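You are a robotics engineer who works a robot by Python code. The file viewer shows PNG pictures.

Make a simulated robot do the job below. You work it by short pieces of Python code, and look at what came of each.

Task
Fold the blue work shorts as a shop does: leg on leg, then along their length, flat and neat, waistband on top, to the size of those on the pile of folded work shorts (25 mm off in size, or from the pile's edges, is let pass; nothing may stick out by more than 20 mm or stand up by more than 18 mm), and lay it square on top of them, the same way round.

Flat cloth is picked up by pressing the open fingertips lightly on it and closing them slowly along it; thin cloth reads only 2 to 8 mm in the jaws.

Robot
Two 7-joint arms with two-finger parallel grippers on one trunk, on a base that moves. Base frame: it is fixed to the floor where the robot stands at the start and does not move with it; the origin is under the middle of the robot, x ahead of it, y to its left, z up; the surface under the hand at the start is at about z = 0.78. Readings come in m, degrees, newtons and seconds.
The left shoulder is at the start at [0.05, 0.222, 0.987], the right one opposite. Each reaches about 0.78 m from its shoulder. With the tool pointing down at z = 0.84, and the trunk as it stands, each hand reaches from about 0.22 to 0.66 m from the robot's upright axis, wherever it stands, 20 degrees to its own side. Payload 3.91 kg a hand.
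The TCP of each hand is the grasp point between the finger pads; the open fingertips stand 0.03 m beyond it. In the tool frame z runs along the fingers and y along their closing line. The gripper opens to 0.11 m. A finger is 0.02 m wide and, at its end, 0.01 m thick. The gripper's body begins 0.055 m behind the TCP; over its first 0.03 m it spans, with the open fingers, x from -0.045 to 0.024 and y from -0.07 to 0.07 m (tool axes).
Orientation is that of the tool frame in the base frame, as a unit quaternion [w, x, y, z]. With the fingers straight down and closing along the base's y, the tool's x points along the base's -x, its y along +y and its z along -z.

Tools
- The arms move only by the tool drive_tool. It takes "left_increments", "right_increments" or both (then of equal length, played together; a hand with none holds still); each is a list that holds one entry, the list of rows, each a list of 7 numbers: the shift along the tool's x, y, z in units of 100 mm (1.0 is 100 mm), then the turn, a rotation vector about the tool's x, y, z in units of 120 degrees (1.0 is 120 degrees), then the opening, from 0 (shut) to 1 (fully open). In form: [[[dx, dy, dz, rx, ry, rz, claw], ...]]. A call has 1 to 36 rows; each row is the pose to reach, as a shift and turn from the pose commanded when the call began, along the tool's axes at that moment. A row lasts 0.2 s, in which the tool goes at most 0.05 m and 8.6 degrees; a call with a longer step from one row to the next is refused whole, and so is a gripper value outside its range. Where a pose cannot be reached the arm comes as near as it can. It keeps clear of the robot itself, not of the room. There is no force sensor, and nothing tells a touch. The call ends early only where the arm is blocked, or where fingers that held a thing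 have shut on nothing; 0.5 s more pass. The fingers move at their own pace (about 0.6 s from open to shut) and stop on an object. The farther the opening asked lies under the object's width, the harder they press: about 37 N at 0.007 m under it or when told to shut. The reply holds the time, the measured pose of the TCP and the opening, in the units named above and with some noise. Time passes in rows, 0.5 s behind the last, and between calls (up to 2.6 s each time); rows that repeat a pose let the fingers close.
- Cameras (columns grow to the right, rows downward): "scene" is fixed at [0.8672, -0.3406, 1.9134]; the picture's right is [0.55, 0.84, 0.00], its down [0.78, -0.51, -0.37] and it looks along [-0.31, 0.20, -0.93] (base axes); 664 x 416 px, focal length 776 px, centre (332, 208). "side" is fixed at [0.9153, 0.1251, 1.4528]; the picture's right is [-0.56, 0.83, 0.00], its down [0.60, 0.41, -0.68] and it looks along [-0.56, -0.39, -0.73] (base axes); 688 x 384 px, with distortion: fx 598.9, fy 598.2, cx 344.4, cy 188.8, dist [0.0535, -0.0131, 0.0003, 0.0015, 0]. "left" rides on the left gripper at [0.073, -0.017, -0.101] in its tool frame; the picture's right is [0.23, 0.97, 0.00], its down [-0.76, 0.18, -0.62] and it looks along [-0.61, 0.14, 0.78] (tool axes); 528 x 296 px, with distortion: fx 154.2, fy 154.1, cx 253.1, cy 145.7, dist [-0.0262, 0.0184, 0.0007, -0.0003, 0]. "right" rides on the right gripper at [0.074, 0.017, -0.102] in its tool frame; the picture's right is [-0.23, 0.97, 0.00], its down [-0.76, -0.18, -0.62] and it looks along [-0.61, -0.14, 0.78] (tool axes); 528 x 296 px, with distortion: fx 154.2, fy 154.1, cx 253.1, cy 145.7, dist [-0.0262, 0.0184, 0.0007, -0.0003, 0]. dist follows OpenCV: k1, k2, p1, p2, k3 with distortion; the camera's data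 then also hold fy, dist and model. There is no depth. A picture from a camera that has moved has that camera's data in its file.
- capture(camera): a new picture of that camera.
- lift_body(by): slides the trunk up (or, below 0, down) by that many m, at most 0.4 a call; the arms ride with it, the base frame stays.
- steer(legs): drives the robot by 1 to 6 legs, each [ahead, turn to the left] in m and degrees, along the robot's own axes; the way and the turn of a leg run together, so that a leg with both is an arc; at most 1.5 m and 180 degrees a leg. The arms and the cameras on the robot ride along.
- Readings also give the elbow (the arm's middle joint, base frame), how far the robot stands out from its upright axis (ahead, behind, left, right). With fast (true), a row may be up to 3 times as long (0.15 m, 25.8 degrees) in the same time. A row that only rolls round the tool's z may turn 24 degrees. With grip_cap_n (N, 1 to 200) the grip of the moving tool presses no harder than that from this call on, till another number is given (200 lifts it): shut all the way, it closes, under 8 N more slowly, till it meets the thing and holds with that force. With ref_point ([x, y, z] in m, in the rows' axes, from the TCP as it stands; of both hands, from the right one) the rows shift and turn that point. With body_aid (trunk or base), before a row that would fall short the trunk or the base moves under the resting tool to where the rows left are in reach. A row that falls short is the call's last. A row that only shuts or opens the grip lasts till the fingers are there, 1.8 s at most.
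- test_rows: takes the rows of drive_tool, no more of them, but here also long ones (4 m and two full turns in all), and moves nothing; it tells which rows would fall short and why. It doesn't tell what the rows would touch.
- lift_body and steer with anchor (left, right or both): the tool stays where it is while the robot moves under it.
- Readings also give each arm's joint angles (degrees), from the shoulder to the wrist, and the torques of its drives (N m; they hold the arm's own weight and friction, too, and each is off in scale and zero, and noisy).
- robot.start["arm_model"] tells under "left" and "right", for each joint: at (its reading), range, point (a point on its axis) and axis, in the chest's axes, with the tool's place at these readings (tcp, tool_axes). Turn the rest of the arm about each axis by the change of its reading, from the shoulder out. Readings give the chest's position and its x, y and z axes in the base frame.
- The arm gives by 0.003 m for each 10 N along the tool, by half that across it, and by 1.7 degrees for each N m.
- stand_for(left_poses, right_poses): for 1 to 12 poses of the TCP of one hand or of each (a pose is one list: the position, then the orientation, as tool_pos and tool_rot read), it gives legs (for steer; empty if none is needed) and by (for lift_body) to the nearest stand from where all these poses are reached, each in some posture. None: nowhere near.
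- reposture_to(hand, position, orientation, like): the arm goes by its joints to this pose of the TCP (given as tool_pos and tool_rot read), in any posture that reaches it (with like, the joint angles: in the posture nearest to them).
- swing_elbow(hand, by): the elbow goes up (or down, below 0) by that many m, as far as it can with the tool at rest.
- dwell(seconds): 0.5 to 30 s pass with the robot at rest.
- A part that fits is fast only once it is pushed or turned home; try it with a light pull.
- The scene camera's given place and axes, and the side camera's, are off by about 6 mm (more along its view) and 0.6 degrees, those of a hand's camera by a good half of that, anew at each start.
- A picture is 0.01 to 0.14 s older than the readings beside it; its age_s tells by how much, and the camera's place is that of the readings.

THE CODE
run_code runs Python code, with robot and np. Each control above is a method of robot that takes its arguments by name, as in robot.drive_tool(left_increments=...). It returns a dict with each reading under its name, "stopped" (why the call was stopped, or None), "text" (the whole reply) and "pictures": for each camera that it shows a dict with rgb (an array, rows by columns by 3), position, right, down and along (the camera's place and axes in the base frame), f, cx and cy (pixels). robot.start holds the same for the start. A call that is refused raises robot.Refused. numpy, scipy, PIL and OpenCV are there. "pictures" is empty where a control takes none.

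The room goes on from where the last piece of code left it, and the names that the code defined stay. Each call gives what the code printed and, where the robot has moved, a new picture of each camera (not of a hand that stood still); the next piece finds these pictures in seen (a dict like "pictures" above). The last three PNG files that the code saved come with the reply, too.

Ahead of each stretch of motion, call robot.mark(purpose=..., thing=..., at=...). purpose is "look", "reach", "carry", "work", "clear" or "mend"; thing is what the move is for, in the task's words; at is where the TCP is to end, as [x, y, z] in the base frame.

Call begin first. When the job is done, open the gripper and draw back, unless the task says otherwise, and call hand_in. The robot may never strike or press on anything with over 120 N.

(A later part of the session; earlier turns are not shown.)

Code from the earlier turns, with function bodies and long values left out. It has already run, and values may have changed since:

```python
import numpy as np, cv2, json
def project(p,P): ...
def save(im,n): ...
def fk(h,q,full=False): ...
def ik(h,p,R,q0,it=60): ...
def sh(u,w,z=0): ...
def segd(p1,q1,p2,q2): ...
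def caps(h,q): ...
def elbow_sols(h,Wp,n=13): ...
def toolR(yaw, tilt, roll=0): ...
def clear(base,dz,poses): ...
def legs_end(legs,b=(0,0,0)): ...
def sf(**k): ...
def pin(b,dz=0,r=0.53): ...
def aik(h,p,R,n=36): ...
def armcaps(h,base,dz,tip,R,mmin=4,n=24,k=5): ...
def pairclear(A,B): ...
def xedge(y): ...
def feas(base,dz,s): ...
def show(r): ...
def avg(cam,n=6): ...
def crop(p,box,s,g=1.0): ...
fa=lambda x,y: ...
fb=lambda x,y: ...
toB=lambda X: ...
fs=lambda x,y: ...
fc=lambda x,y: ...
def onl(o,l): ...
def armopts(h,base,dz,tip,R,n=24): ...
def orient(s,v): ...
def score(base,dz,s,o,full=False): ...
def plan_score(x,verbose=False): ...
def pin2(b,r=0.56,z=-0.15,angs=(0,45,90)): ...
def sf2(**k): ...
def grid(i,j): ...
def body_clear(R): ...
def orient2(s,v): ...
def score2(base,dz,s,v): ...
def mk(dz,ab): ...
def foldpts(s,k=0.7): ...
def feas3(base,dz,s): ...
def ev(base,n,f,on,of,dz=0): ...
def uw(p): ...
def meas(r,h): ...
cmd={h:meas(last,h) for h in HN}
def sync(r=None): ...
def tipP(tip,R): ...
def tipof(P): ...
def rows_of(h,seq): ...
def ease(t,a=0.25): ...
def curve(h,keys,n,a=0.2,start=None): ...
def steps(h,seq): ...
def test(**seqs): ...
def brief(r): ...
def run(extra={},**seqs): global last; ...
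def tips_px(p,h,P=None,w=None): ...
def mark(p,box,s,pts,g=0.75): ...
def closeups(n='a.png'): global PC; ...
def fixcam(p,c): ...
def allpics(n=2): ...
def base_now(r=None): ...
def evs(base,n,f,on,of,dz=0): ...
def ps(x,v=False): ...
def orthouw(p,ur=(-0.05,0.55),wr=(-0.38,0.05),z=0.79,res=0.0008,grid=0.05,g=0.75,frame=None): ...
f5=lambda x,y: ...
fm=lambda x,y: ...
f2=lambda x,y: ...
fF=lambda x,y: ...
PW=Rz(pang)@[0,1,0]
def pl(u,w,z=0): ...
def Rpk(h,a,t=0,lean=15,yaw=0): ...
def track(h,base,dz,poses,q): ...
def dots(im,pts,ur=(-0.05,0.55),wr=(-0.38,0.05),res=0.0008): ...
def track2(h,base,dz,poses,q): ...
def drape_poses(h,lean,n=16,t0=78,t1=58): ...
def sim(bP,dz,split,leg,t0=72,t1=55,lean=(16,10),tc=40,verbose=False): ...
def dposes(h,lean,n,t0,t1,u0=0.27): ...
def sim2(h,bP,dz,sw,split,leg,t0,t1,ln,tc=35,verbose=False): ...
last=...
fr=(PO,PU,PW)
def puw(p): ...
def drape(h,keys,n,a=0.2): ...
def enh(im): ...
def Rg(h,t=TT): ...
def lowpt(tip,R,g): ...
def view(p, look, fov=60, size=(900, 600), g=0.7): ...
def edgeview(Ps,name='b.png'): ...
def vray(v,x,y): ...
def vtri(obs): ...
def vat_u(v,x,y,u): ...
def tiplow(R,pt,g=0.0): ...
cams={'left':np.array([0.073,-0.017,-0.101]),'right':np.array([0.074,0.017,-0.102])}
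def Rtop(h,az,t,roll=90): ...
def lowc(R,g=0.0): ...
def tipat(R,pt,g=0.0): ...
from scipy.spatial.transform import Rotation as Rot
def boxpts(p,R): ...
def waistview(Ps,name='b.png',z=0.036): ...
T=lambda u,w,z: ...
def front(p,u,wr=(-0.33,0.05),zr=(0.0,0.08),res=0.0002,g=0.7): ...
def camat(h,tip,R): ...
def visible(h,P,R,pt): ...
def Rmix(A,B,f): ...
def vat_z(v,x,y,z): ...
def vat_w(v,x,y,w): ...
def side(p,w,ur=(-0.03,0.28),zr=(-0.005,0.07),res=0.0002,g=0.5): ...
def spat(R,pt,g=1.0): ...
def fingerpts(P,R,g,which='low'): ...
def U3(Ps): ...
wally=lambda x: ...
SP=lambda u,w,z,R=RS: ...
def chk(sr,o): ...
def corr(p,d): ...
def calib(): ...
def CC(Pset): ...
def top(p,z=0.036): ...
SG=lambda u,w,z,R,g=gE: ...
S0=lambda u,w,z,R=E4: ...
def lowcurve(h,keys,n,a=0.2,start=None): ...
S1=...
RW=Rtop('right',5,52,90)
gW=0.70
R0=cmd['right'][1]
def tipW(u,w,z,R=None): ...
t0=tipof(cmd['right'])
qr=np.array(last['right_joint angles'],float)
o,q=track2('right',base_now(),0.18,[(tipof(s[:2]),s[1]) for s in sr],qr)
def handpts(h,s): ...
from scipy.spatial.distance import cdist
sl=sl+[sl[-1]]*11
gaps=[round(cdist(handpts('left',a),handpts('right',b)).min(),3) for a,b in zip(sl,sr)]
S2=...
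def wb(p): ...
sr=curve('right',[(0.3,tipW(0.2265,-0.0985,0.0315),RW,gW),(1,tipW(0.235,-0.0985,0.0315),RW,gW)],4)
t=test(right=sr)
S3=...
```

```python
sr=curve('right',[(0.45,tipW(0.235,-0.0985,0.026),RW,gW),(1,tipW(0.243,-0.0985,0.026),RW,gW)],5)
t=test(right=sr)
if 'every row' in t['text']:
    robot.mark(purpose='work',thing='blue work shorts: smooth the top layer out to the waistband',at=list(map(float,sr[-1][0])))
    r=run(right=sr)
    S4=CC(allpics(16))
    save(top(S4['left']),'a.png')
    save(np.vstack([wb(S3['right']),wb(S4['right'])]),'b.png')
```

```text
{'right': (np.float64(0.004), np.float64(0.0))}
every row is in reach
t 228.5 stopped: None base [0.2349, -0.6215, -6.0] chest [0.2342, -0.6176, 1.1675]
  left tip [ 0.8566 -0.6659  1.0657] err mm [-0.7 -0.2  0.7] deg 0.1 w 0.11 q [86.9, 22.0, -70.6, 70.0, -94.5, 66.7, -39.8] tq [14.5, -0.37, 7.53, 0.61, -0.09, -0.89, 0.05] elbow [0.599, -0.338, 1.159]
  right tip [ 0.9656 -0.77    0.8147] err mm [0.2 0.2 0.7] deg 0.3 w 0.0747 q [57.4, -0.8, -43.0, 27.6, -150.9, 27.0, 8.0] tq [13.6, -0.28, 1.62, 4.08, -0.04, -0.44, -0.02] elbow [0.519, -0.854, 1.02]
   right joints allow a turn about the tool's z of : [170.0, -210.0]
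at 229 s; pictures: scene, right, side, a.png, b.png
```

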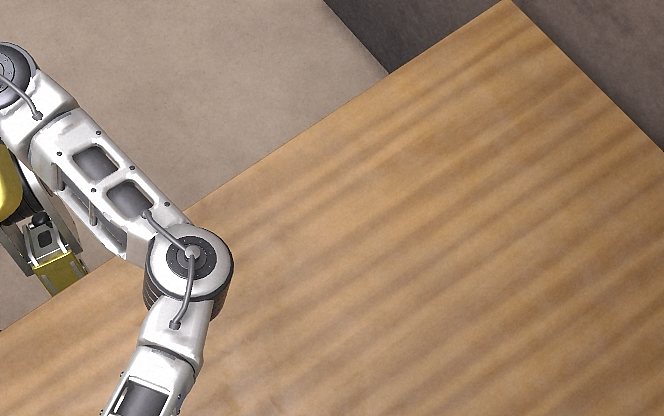

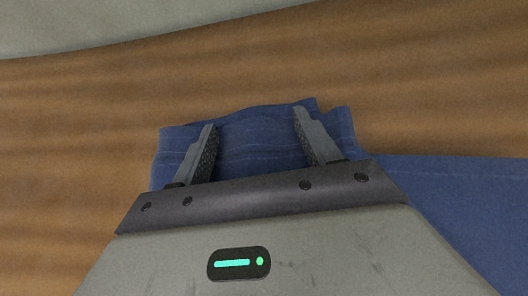

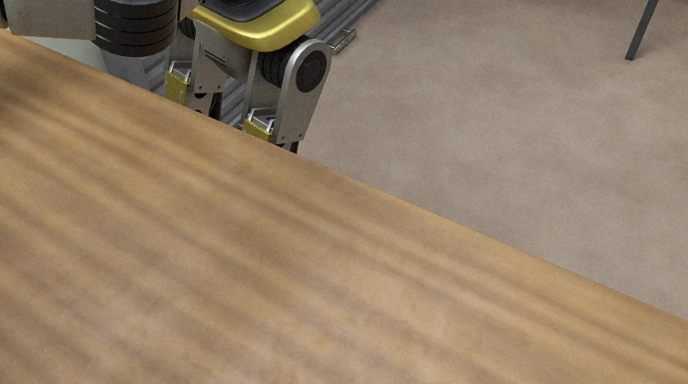

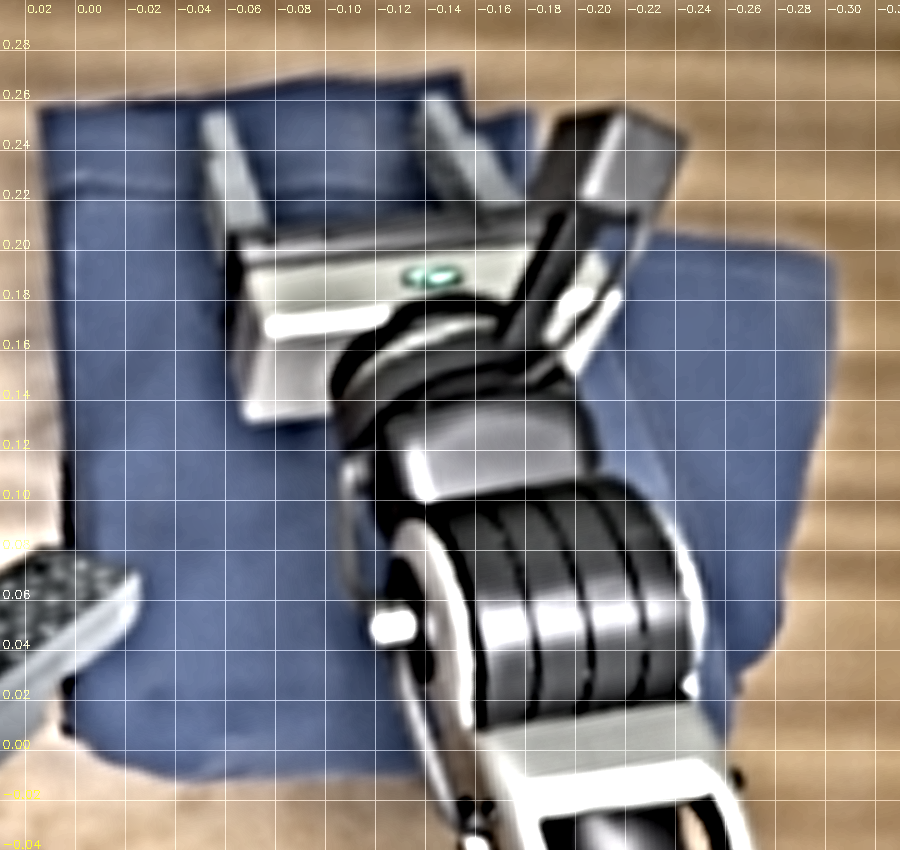

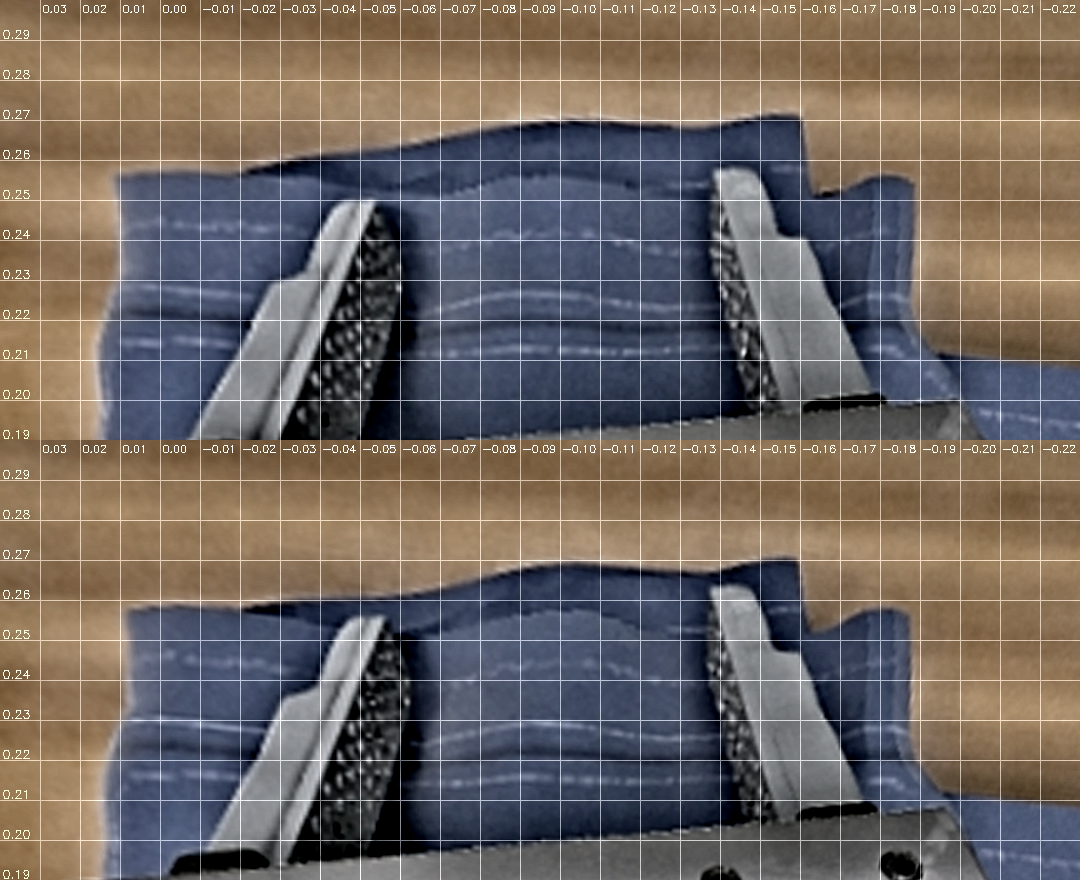

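```python
def edge_u(p,w,u0,u1,z):
    us=np.arange(u0,u1,0.0002*np.sign(u1-u0)); out=[]
    for dw in(-0.004,-0.002,0,0.002,0.004):
        Pn=np.array([pl(u,w+dw,z) for u in us]); uv=project(p,Pn).astype(np.float32)
        c=cv2.remap(np.ascontiguousarray(p['rgb'].astype(np.float32)),uv[None,:,0],uv[None,:,1],cv2.INTER_LINEAR)[0]
        out.append(c[:,0])
    s=np.mean(out,0); lo=s[-25:].mean(); hi=s[:25].mean(); i=np.argmax(s<(lo+hi)/2)
    return round(us[i],4)
for nm,St in(('S1',S1),('S2',S2),('S3',S3),('S4',S4)):
    print(nm,'nose',[edge_u(St['left'],w,-0.03,0.008,0.033) for w in(-0.04,-0.06,-0.08,-0.10,-0.12)],'far',[edge_u(St['left'],w,0.29,0.255,0.024) for w in(-0.04,-0.06,-0.08,-0.10,-0.12,-0.14,-0.153)])
for nm,St in(('S2',S2),('S3',S3),('S4',S4)):
    print(nm,'far R',[edge_u(St['right'],w,0.295,0.262,0.024) for w in(-0.06,-0.08,-0.10,-0.12,-0.157)],puw(St['right']['position']))
print(puw(S4['left']['position']))
```

```text
S1 nose [np.float64(-0.015), np.float64(-0.014), np.float64(-0.0128), np.float64(-0.0132), np.float64(-0.0136)] far [np.float64(0.2696), np.float64(0.2718), np.float64(0.2736), np.float64(0.2746), np.float64(0.2742), np.float64(0.2746), np.float64(0.2764)]
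S2 nose [np.float64(-0.014), np.float64(-0.0134), np.float64(-0.0122), np.float64(-0.0126), np.float64(-0.013)] far [np.float64(0.2686), np.float64(0.271), np.float64(0.2732), np.float64(0.275), np.float64(0.2746), np.float64(0.2744), np.float64(0.2758)]
S3 nose [np.float64(-0.0132), np.float64(-0.0132), np.float64(-0.012), np.float64(-0.0118), np.float64(-0.0124)] far [np.float64(0.2686), np.float64(0.2708), np.float64(0.2732), np.float64(0.2752), np.float64(0.2754), np.float64(0.2744), np.float64(0.2776)]
S4 nose [np.float64(-0.0126), np.float64(-0.0128), np.float64(-0.0124), np.float64(-0.011), np.float64(-0.011)] far [np.float64(0.2672), np.float64(0.2714), np.float64(0.2718), np.float64(0.2748), np.float64(0.2742), np.float64(0.2742), np.float64(0.2776)]
S2 far R [np.float64(0.2706), np.float64(0.2738), np.float64(0.2754), np.float64(0.2744), np.float64(0.2764)] [ 0.1782 -0.1196  0.1826]
S3 far R [np.float64(0.2696), np.float64(0.2734), np.float64(0.2754), np.float64(0.2746), np.float64(0.277)] [ 0.1866 -0.1203  0.1811]
S4 far R [np.float64(0.2672), np.float64(0.2714), np.float64(0.2744), np.float64(0.2732), np.float64(0.2756)] [ 0.1941 -0.1208  0.1755]
[0.1115 0.0301 0.4406]
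at 229 s; pictures: none, as the robot has not moved
```

```python
gW=0.80
def tipW(u,w,z,R=None):
    R=RW if R is None else R
    return tipat(R,pl(u,w,z),gW)
sr=curve('right',[(1,tipW(0.240,-0.0985,0.055),RW,0.70),(2,tipW(0.205,-0.108,0.066),RW,0.78),(2.6,tipW(0.190,-0.112,0.052),RW,gW),(3.4,tipW(0.192,-0.112,0.033),RW,gW)],9)
t=test(right=sr)
if 'every row' in t['text']:
    robot.mark(purpose='work',thing='blue work shorts: smooth the top layer out to the waistband',at=list(map(float,sr[-1][0])))
    r=run(right=sr)
    S5=CC(allpics(16))
    save(top(S5['left']),'a.png')
    save(np.vstack([wb(S2['right']),wb(S5['right'])]),'b.png')
    St=S5; print('nose',[float(edge_u(St['left'],w,-0.03,0.008,0.033)) for w in(-0.04,-0.06,-0.08,-0.10,-0.12)],'far',[float(edge_u(St['left'],w,0.29,0.255,0.024)) for w in(-0.04,-0.06,-0.08,-0.10,-0.12,-0.14,-0.153)])
```

```text
{'right': (np.float64(0.021), np.float64(0.0))}
every row is in reach
t 231.3 stopped: None base [0.2349, -0.6215, -6.0] chest [0.2341, -0.6176, 1.1665]
  left tip [ 0.8564 -0.6659  1.0657] err mm [-0.9 -0.2  0.7] deg 0.1 w 0.11 q [87.0, 22.0, -70.6, 69.9, -94.4, 66.8, -39.8] tq [14.41, -0.43, 7.62, 0.66, -0.1, -0.86, 0.04] elbow [0.599, -0.338, 1.158]
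  right tip [ 0.9162 -0.7878  0.8216] err mm [0.5 0.  0.7] deg 0.2 w 0.0858 q [47.0, 13.4, -47.8, 59.3, -157.5, 39.1, 23.1] tq [11.98, -0.4, 3.09, 3.23, -0.21, -0.49, -0.05] elbow [0.477, -0.922, 0.977]
   right joints allow a turn about the tool's z of : [160.0, -290.0]
nose [-0.0122, -0.0126, -0.0124, -0.0114, -0.0104] far [0.2698, 0.2716, 0.2742, 0.276, 0.2758, 0.276, 0.2776]
at 231 s; pictures: scene, right, side, a.png, b.png
```

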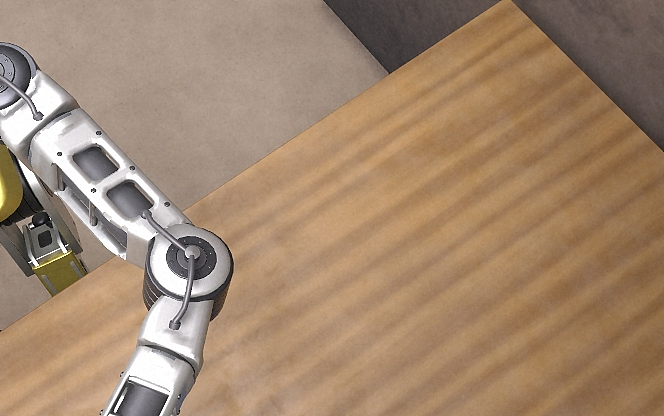

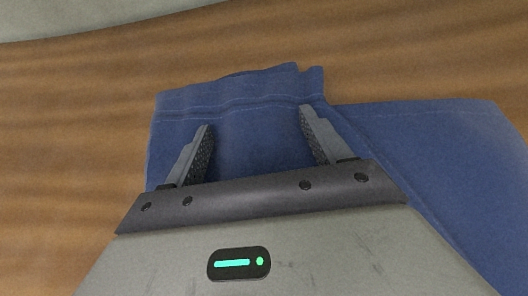

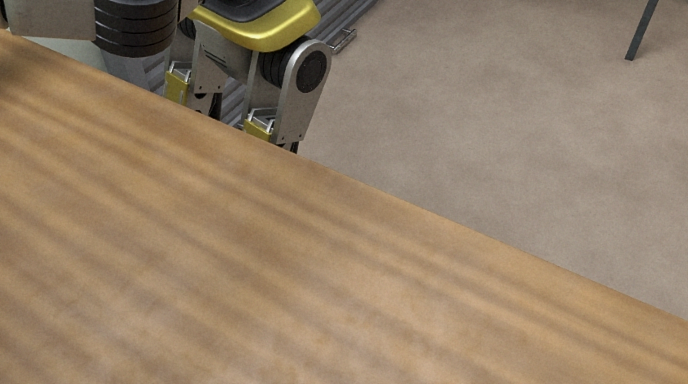

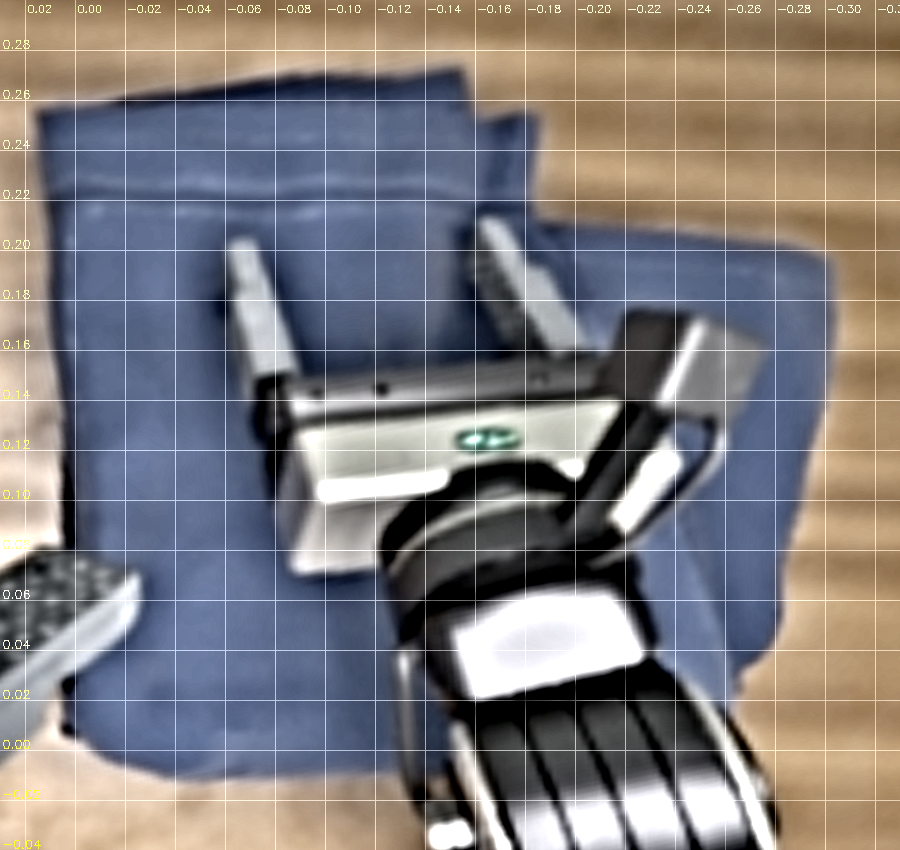

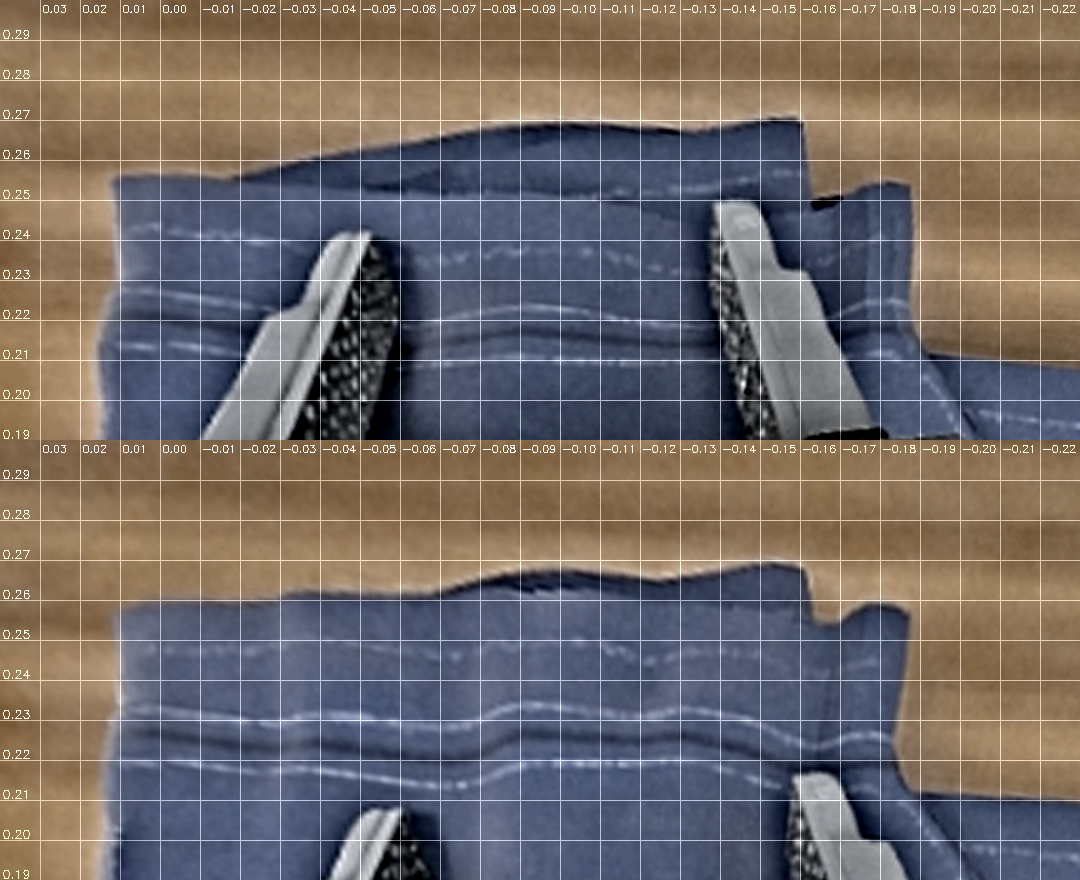

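```python
def meas(St):
    print('nose',[float(edge_u(St['left'],w,-0.03,0.010,0.033)) for w in(-0.04,-0.06,-0.08,-0.10,-0.12)],'far',[float(edge_u(St['left'],w,0.295,0.258,0.024)) for w in(-0.04,-0.06,-0.08,-0.10,-0.12,-0.14,-0.153)])
sr=curve('right',[(0.2,tipW(0.194,-0.112,0.031),RW,gW),(1,tipW(0.214,-0.112,0.030),RW,gW)],6)
t=test(right=sr)
if 'every row' in t['text']:
    r=run(right=sr)
    S6=CC(allpics(16))
    save(top(S6['left']),'a.png')
    save(np.vstack([wb(S5['right']),wb(S6['right'])]),'b.png'); meas(S5); meas(S6)
```

```text
{'right': (np.float64(0.006), np.float64(0.0))}
every row is in reach
t 233.5 stopped: None base [0.2349, -0.6215, -6.0] chest [0.2342, -0.6176, 1.1665]
Traceback (most recent call last):
  File "code151", line 6, in <module>
    r=run(right=sr)
  File "code24", line 45, in run
    last=r; brief(r)
            ~~~~~^^^
  File "code24", line 37, in brief
    m=meas(r,h)
TypeError: meas() takes 1 positional argument but 2 were given
at 234 s; pictures: scene, right, side
```

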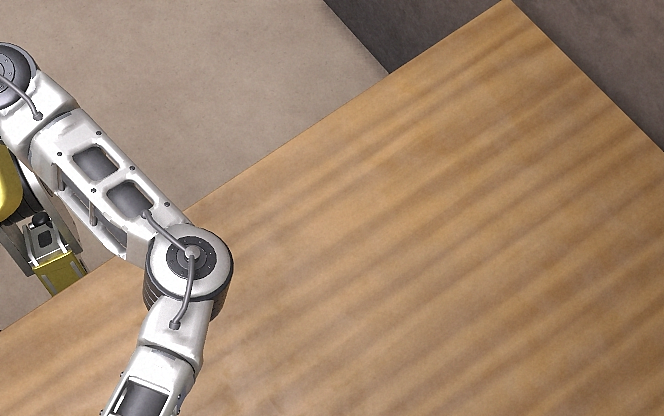

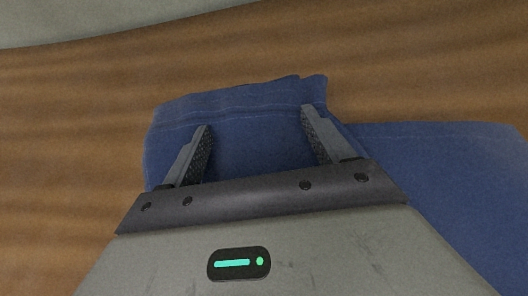

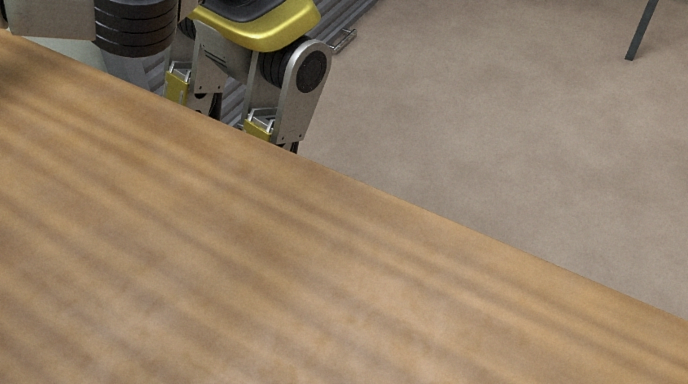

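```python
edges=meas
def meas(r,h):
    q=r[h+'_tool_rot']; return np.array(r[h+'_tool_pos']),Rot.from_quat([q[1],q[2],q[3],q[0]]).as_matrix()
brief(last)
S6=CC(allpics(16))
save(top(S6['left']),'a.png')
save(np.vstack([wb(S5['right']),wb(S6['right'])]),'b.png'); edges(S5); edges(S6)
```

```text
t 233.5 stopped: None base [0.2349, -0.6215, -6.0] chest [0.2342, -0.6176, 1.1665]
  left tip [ 0.8565 -0.6659  1.0657] err mm [-0.8 -0.2  0.7] deg 0.1 w 0.11 q [87.0, 22.0, -70.6, 69.9, -94.4, 66.8, -39.8] tq [14.4, -0.43, 7.62, 0.56, -0.11, -0.88, 0.05] elbow [0.599, -0.338, 1.158]
  right tip [ 0.9377 -0.7856  0.8187] err mm [0.2 0.3 0.8] deg 0.2 w 0.0857 q [51.2, 9.5, -48.4, 48.7, -154.0, 34.9, 19.0] tq [13.85, -0.35, 2.92, 3.31, -0.09, -0.66, -0.03] elbow [0.494, -0.903, 0.991]
   right joints allow a turn about the tool's z of : [170.0, -290.0]
nose [-0.0122, -0.0124, -0.0122, -0.0114, -0.0104] far [0.2696, 0.2716, 0.2742, 0.2758, 0.2756, 0.2758, 0.2774]
nose [-0.0006, -0.0016, -0.0026, -0.0036, -0.0034] far [0.273, 0.2738, 0.2756, 0.277, 0.277, 0.2778, 0.2794]
at 234 s; pictures: a.png, b.png
```

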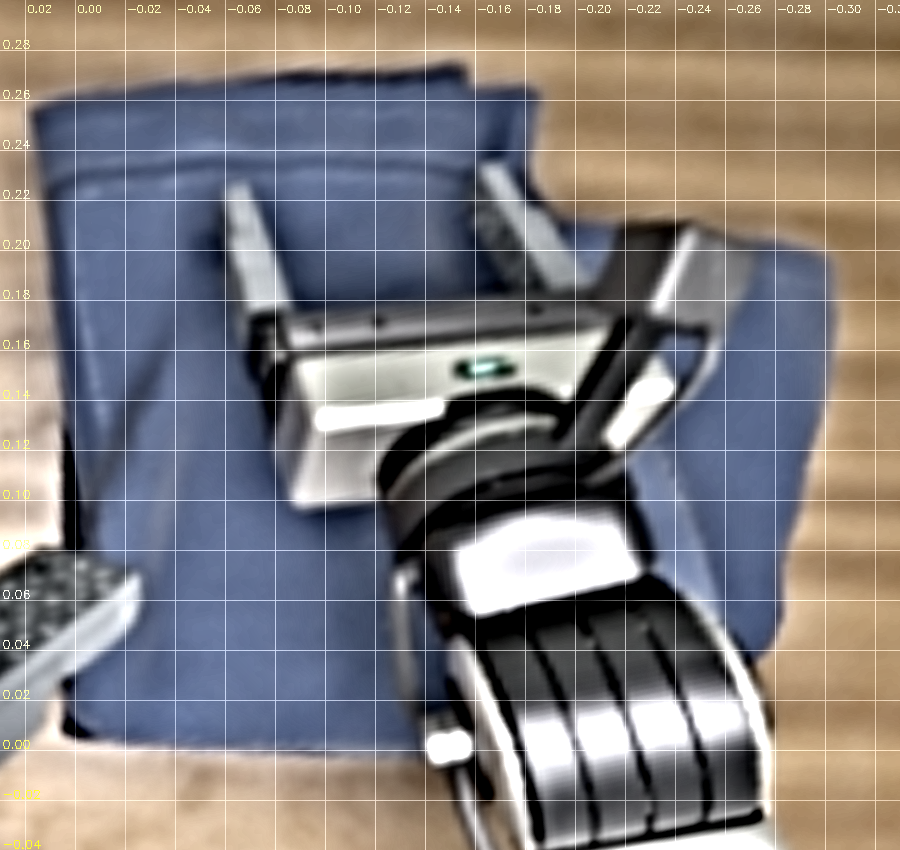

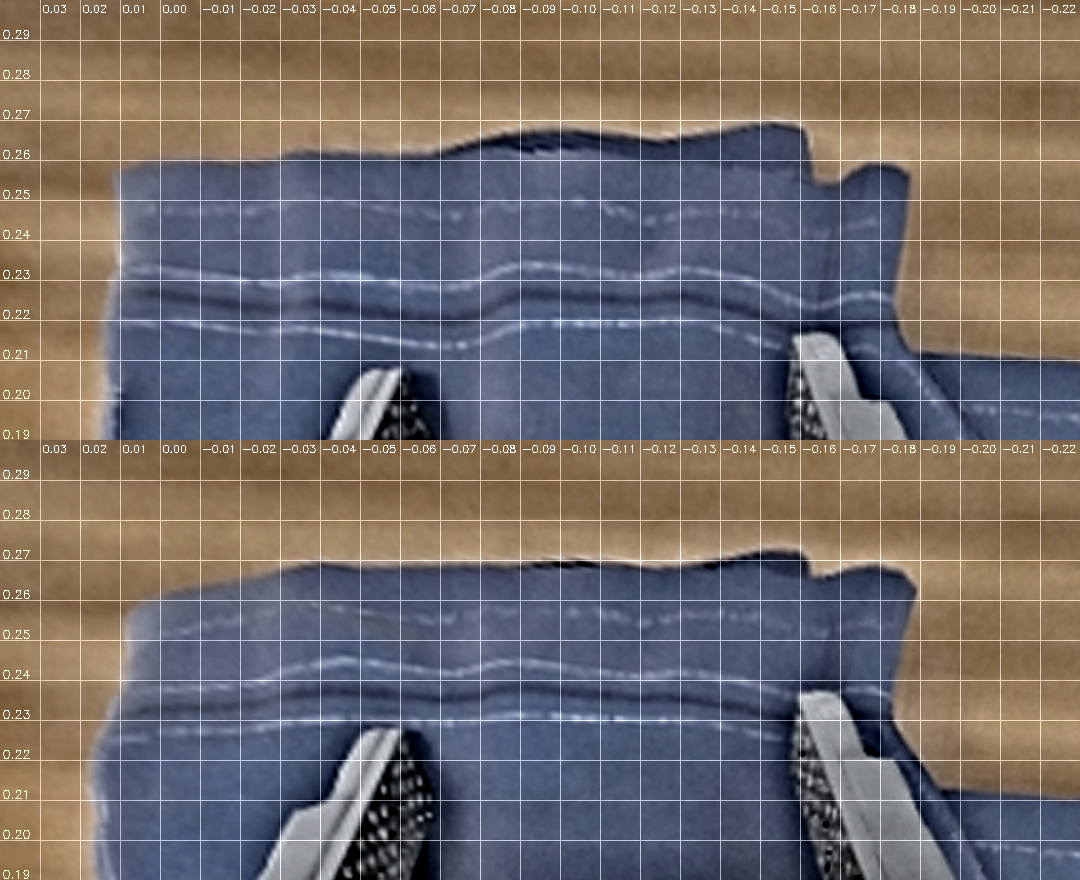

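```python
RL=Rtop('right',0,81,180); R0=cmd['right'][1]; t0=tipof(cmd['right'])
end=tipat(RL,pl(-0.035,-0.075,0.016),1.0)
sr=curve('right',[(0.9,t0+[0,0,0.035],R0,gW),(2.6,pl(0.115,-0.105,0.135),Rmix(R0,RL,0.42),0.9),(4.4,pl(-0.02,-0.08,0.13),Rmix(R0,RL,0.92),1.0),(5.4,end,RL,1.0)],21)
qr=np.array(last['right_joint angles'],float)
o,q=track2('right',base_now(),0.18,[(tipof(s[:2]),s[1]) for s in sr],qr)
chk(sr,o); t=test(right=sr)
Lh=cmd['left']+(1.0,)
print(min(cdist(handpts('left',Lh),handpts('right',b)).min() for b in sr),puw(sr[-1][0]+sr[-1][1]@cams['right']))
print([ (round(float(U3(fingerpts(*s))[:,0].max()),3),round(float(U3(fingerpts(*s))[:,2].min()),3)) for s in sr])
```

```text
fing maxw -0.051 minz 0.032 body z over cloth 0.056 cam-wall 0.357 wrist-wall 0.362 ([51, 9, -48, 49, -154, 35, 19], [0.49, -0.9, 0.99], 10, np.float64(0.0))
fing maxw -0.051 minz 0.036 body z over cloth 0.061 cam-wall 0.357 wrist-wall 0.362 ([51, 10, -48, 50, -154, 36, 19], [0.49, -0.9, 0.99], 10, np.float64(0.0))
fing maxw -0.051 minz 0.044 body z over cloth 0.068 cam-wall 0.357 wrist-wall 0.362 ([51, 10, -48, 51, -154, 37, 20], [0.49, -0.91, 0.99], 10, np.float64(0.0))
fing maxw -0.051 minz 0.054 body z over cloth 0.079 cam-wall 0.357 wrist-wall 0.362 ([52, 11, -48, 53, -154, 39, 20], [0.49, -0.91, 1.0], 10, np.float64(0.0))
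fing maxw -0.155 minz 0.066 body z over cloth 0.090 cam-wall 0.356 wrist-wall 0.361 ([52, 12, -47, 55, -154, 41, 21], [0.49, -0.91, 1.0], 10, np.float64(0.0))
fing maxw -0.155 minz 0.073 body z over cloth 0.093 cam-wall 0.343 wrist-wall 0.355 ([49, 13, -44, 62, -154, 42, 27], [0.48, -0.92, 0.99], 10, np.float64(0.0))
fing maxw -0.153 minz 0.082 body z over cloth 0.097 cam-wall 0.332 wrist-wall 0.351 ([45, 16, -41, 71, -156, 44, 34], [0.47, -0.94, 0.97], 8, np.float64(0.0))
fing maxw -0.149 minz 0.090 body z over cloth 0.102 cam-wall 0.322 wrist-wall 0.349 ([39, 18, -37, 81, -159, 46, 41], [0.44, -0.95, 0.96], 5, np.float64(0.0))
fing maxw -0.145 minz 0.095 body z over cloth 0.103 cam-wall 0.314 wrist-wall 0.348 ([33, 20, -33, 90, -161, 48, 48], [0.42, -0.95, 0.94], 3, np.float64(0.0))
fing maxw -0.140 minz 0.094 body z over cloth 0.100 cam-wall 0.307 wrist-wall 0.348 ([26, 19, -27, 98, -162, 48, 51], [0.39, -0.94, 0.92], 2, np.float64(0.003))
fing maxw -0.132 minz 0.088 body z over cloth 0.092 cam-wall 0.303 wrist-wall 0.351 ([14, -1, -7, 104, -162, 52, 31], [0.35, -0.85, 0.88], 2, np.float64(0.006))
fing maxw -0.122 minz 0.082 body z over cloth 0.085 cam-wall 0.303 wrist-wall 0.357 ([6, -21, 7, 110, -162, 54, 14], [0.32, -0.75, 0.89], 2, np.float64(0.003))
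fing maxw -0.110 minz 0.077 body z over cloth 0.080 cam-wall 0.305 wrist-wall 0.365 ([-2, -21, 4, 117, -162, 50, 23], [0.28, -0.74, 0.89], 2, np.float64(0.0))
fing maxw -0.097 minz 0.072 body z over cloth 0.076 cam-wall 0.311 wrist-wall 0.376 ([-9, -21, 1, 121, -160, 44, 29], [0.25, -0.74, 0.89], 2, np.float64(0.0))
fing maxw -0.085 minz 0.067 body z over cloth 0.073 cam-wall 0.318 wrist-wall 0.386 ([-15, -21, -1, 123, -159, 38, 35], [0.22, -0.73, 0.89], 2, np.float64(0.0))
fing maxw -0.076 minz 0.063 body z over cloth 0.072 cam-wall 0.325 wrist-wall 0.396 ([-18, -21, -3, 123, -159, 33, 41], [0.2, -0.73, 0.9], 2, np.float64(0.0))
fing maxw -0.072 minz 0.052 body z over cloth 0.061 cam-wall 0.328 wrist-wall 0.400 ([-19, -21, -3, 122, -156, 29, 42], [0.2, -0.73, 0.9], 2, np.float64(0.0))
fing maxw -0.069 minz 0.037 body z over cloth 0.047 cam-wall 0.331 wrist-wall 0.403 ([-20, -20, -3, 119, -154, 25, 41], [0.19, -0.74, 0.9], 3, np.float64(0.0))
fing maxw -0.067 minz 0.024 body z over cloth 0.034 cam-wall 0.333 wrist-wall 0.406 ([-21, -18, -4, 116, -152, 22, 42], [0.19, -0.74, 0.9], 5, np.float64(0.0))
fing maxw -0.065 minz 0.016 body z over cloth 0.027 cam-wall 0.335 wrist-wall 0.407 ([-21, -17, -4, 115, -150, 20, 42], [0.19, -0.75, 0.9], 6, np.float64(0.0))
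fing maxw -0.065 minz 0.014 body z over cloth 0.024 cam-wall 0.335 wrist-wall 0.407 ([-21, -17, -4, 114, -150, 19, 42], [0.19, -0.75, 0.89], 6, np.float64(0.0))
{'right': (np.float64(0.032), np.float64(8.5))}
right hand would fall short: row 11, 12, 13, 14, 15, 16, 17, 18, 19, 20, 21 (row 11: joint 5 at its end (1 is at the shoulder); short by 0.022 m and 7.0 degrees; another posture of the arm reaches the last pose; with body_aid the robot looks for a place from which the rows are in reach)
0.08639706839442808 [-0.1579 -0.149   0.0841]
[(0.222, 0.032), (0.222, 0.036), (0.222, 0.044), (0.222, 0.054), (0.231, 0.066), (0.22, 0.073), (0.199, 0.082), (0.173, 0.09), (0.144, 0.095), (0.117, 0.094), (0.09, 0.088), (0.058, 0.082), (0.026, 0.077), (-0.003, 0.072), (-0.023, 0.067), (-0.03, 0.063), (-0.032, 0.052), (-0.033, 0.037), (-0.033, 0.024), (-0.033, 0.016), (-0.033, 0.014)]
at 234 s; pictures: scene, side
```

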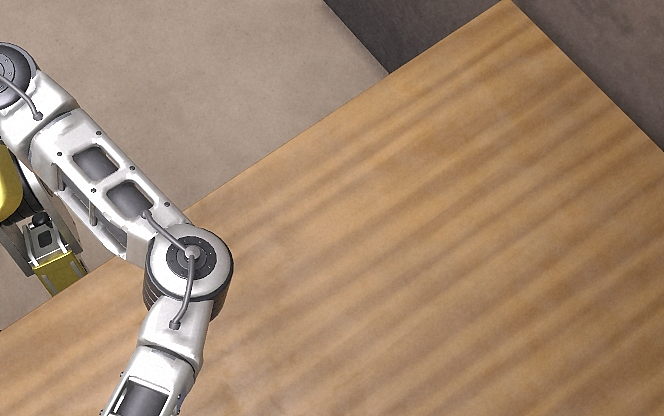

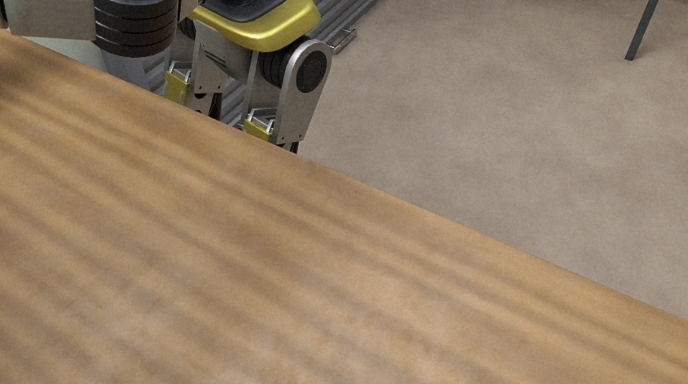

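```python
RL=Rtop('right',26,81,180)
end=tipat(RL,pl(-0.030,-0.075,0.016),1.0)
sr=curve('right',[(0.9,t0+[0,0,0.035],R0,gW),(2.6,pl(0.115,-0.115,0.13),Rmix(R0,RL,0.42),0.9),(4.4,pl(-0.015,-0.08,0.13),Rmix(R0,RL,0.92),1.0),(5.4,end,RL,1.0)],21)
o,q=track2('right',base_now(),0.18,[(tipof(s[:2]),s[1]) for s in sr],qr)
chk(sr,o); t=test(right=sr)
print(min(cdist(handpts('left',Lh),handpts('right',b)).min() for b in sr),puw(sr[-1][0]+sr[-1][1]@cams['right']))
print([ (round(float(U3(fingerpts(*s))[:,0].max()),3),round(float(U3(fingerpts(*s))[:,2].min()),3)) for s in sr])
```

```text
fing maxw -0.051 minz 0.032 body z over cloth 0.056 cam-wall 0.357 wrist-wall 0.362 ([51, 9, -48, 49, -154, 35, 19], [0.49, -0.9, 0.99], 10, np.float64(0.0))
fing maxw -0.051 minz 0.036 body z over cloth 0.061 cam-wall 0.357 wrist-wall 0.362 ([51, 10, -48, 50, -154, 36, 19], [0.49, -0.91, 0.99], 10, np.float64(0.0))
fing maxw -0.051 minz 0.044 body z over cloth 0.069 cam-wall 0.357 wrist-wall 0.362 ([52, 10, -48, 51, -154, 37, 20], [0.49, -0.91, 0.99], 10, np.float64(0.0))
fing maxw -0.051 minz 0.054 body z over cloth 0.079 cam-wall 0.357 wrist-wall 0.362 ([52, 11, -48, 53, -154, 39, 20], [0.49, -0.91, 1.0], 10, np.float64(0.0))
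fing maxw -0.155 minz 0.066 body z over cloth 0.090 cam-wall 0.355 wrist-wall 0.360 ([52, 12, -48, 55, -153, 41, 20], [0.5, -0.91, 1.0], 11, np.float64(0.0))
fing maxw -0.156 minz 0.072 body z over cloth 0.094 cam-wall 0.340 wrist-wall 0.348 ([51, 14, -45, 60, -149, 42, 22], [0.49, -0.93, 0.99], 15, np.float64(0.0))
fing maxw -0.157 minz 0.080 body z over cloth 0.100 cam-wall 0.324 wrist-wall 0.336 ([47, 17, -42, 69, -147, 45, 26], [0.47, -0.94, 0.98], 17, np.float64(0.0))
fing maxw -0.156 minz 0.087 body z over cloth 0.104 cam-wall 0.309 wrist-wall 0.324 ([43, 21, -38, 78, -144, 47, 31], [0.45, -0.96, 0.97], 20, np.float64(0.0))
fing maxw -0.155 minz 0.091 body z over cloth 0.106 cam-wall 0.295 wrist-wall 0.313 ([38, 24, -35, 86, -142, 48, 36], [0.43, -0.97, 0.96], 22, np.float64(0.0))
fing maxw -0.151 minz 0.090 body z over cloth 0.104 cam-wall 0.283 wrist-wall 0.304 ([33, 27, -31, 93, -140, 48, 40], [0.41, -0.98, 0.95], 24, np.float64(0.0))
fing maxw -0.144 minz 0.084 body z over cloth 0.096 cam-wall 0.275 wrist-wall 0.298 ([27, 28, -28, 99, -138, 46, 45], [0.38, -0.99, 0.94], 26, np.float64(0.0))
fing maxw -0.133 minz 0.078 body z over cloth 0.089 cam-wall 0.271 wrist-wall 0.296 ([19, 29, -24, 105, -137, 43, 49], [0.35, -0.99, 0.93], 27, np.float64(0.0))
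fing maxw -0.119 minz 0.074 body z over cloth 0.084 cam-wall 0.271 wrist-wall 0.297 ([12, 30, -21, 111, -136, 40, 54], [0.32, -0.99, 0.91], 28, np.float64(0.0))
fing maxw -0.105 minz 0.070 body z over cloth 0.079 cam-wall 0.273 wrist-wall 0.300 ([5, 29, -18, 115, -136, 37, 57], [0.29, -0.99, 0.91], 28, np.float64(0.0))
fing maxw -0.091 minz 0.067 body z over cloth 0.076 cam-wall 0.276 wrist-wall 0.304 ([-1, 28, -16, 118, -134, 33, 60], [0.26, -0.98, 0.9], 26, np.float64(0.0))
fing maxw -0.080 minz 0.064 body z over cloth 0.074 cam-wall 0.280 wrist-wall 0.308 ([-4, 26, -15, 118, -131, 29, 61], [0.25, -0.97, 0.9], 26, np.float64(0.0))
fing maxw -0.075 minz 0.054 body z over cloth 0.064 cam-wall 0.283 wrist-wall 0.311 ([-6, 26, -16, 117, -129, 26, 60], [0.24, -0.97, 0.9], 27, np.float64(0.0))
fing maxw -0.070 minz 0.038 body z over cloth 0.048 cam-wall 0.286 wrist-wall 0.314 ([-6, 27, -18, 114, -126, 21, 58], [0.24, -0.97, 0.9], 30, np.float64(0.0))
fing maxw -0.068 minz 0.025 body z over cloth 0.035 cam-wall 0.288 wrist-wall 0.316 ([-6, 28, -20, 112, -123, 17, 56], [0.24, -0.97, 0.9], 32, np.float64(0.0))
fing maxw -0.066 minz 0.016 body z over cloth 0.027 cam-wall 0.289 wrist-wall 0.317 ([-6, 29, -22, 110, -121, 14, 54], [0.24, -0.98, 0.9], 34, np.float64(0.0))
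fing maxw -0.065 minz 0.014 body z over cloth 0.024 cam-wall 0.290 wrist-wall 0.317 ([-6, 29, -23, 110, -121, 14, 54], [0.24, -0.98, 0.9], 34, np.float64(0.0))
{'right': (np.float64(0.031), np.float64(7.8))}
every row is in reach
0.09401846436032156 [-0.108  -0.1954  0.0841]
[(0.222, 0.032), (0.222, 0.036), (0.222, 0.044), (0.222, 0.054), (0.231, 0.066), (0.222, 0.072), (0.202, 0.08), (0.177, 0.087), (0.149, 0.091), (0.123, 0.09), (0.098, 0.084), (0.068, 0.078), (0.037, 0.074), (0.009, 0.07), (-0.01, 0.067), (-0.019, 0.064), (-0.022, 0.054), (-0.023, 0.038), (-0.024, 0.025), (-0.024, 0.016), (-0.024, 0.014)]
at 234 s; pictures: scene, side
```

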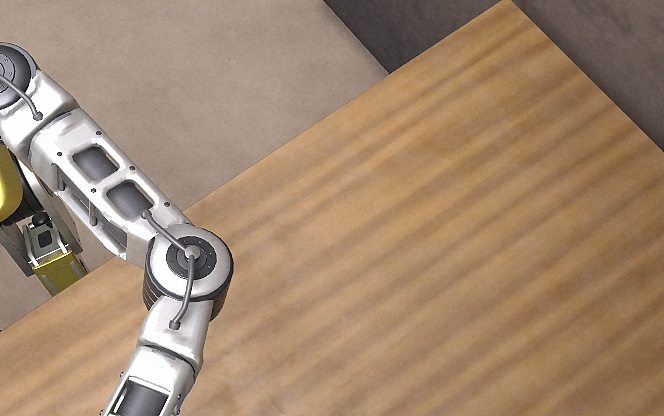

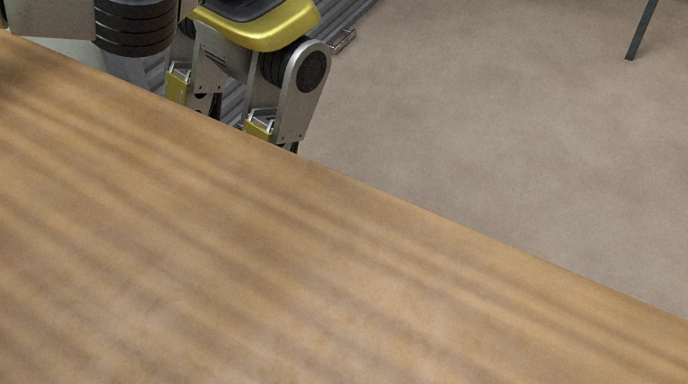

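```python
robot.mark(purpose='clear',thing='blue work shorts: lift off and draw back, to measure the packet',at=list(map(float,sr[-1][0])))
r=run(right=sr)
S7=CC(allpics(24))
save(top(S7['left']),'a.png')
im,v7=view(S7['right'],pl(0.10,-0.14,0.035),fov=100,size=(1500,600),g=0.55); save(im,'b.png')
save(np.vstack([front(S7['right'],0.015),front(S7['right'],0.235)]),'c.png')
edges(S7)
print('nose R',[float(edge_u(S7['left'],w,-0.022,0.016,0.033)) for w in(-0.02,-0.04,-0.06,-0.14,-0.16,-0.18,-0.2,-0.22,-0.24)])
```

```text
t 238.2 stopped: None base [0.2349, -0.6215, -6.0] chest [0.2343, -0.6177, 1.1665]
  left tip [ 0.8566 -0.666   1.0655] err mm [-0.7 -0.3  0.5] deg 0.1 w 0.11 q [87.0, 22.0, -70.6, 69.9, -94.4, 66.8, -39.8] tq [14.33, -0.38, 7.77, 0.39, -0.1, -0.88, 0.04] elbow [0.599, -0.338, 1.158]
  right tip [ 0.6946 -0.7648  0.8601] err mm [0.7 0.1 0. ] deg 0.4 w 0.1097 q [-5.5, 29.1, -22.7, 110.0, -120.9, 13.9, 54.5] tq [5.22, 2.83, 2.75, 5.24, 0.19, -0.73, -0.06] elbow [0.239, -0.98, 0.902]
   right joints allow a turn about the tool's z of : [130.0, -270.0]
nose [-0.004, -0.0038, -0.0042, -0.0032, -0.0034] far [0.2708, 0.2728, 0.2748, 0.276, 0.2764, 0.277, 0.2782]
nose R [-0.0024, -0.0036, -0.0034, -0.0032, -0.0036, -0.0048, -0.005, -0.0042, -0.004]
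at 238 s; pictures: scene, right, side, a.png, b.png, c.png
```

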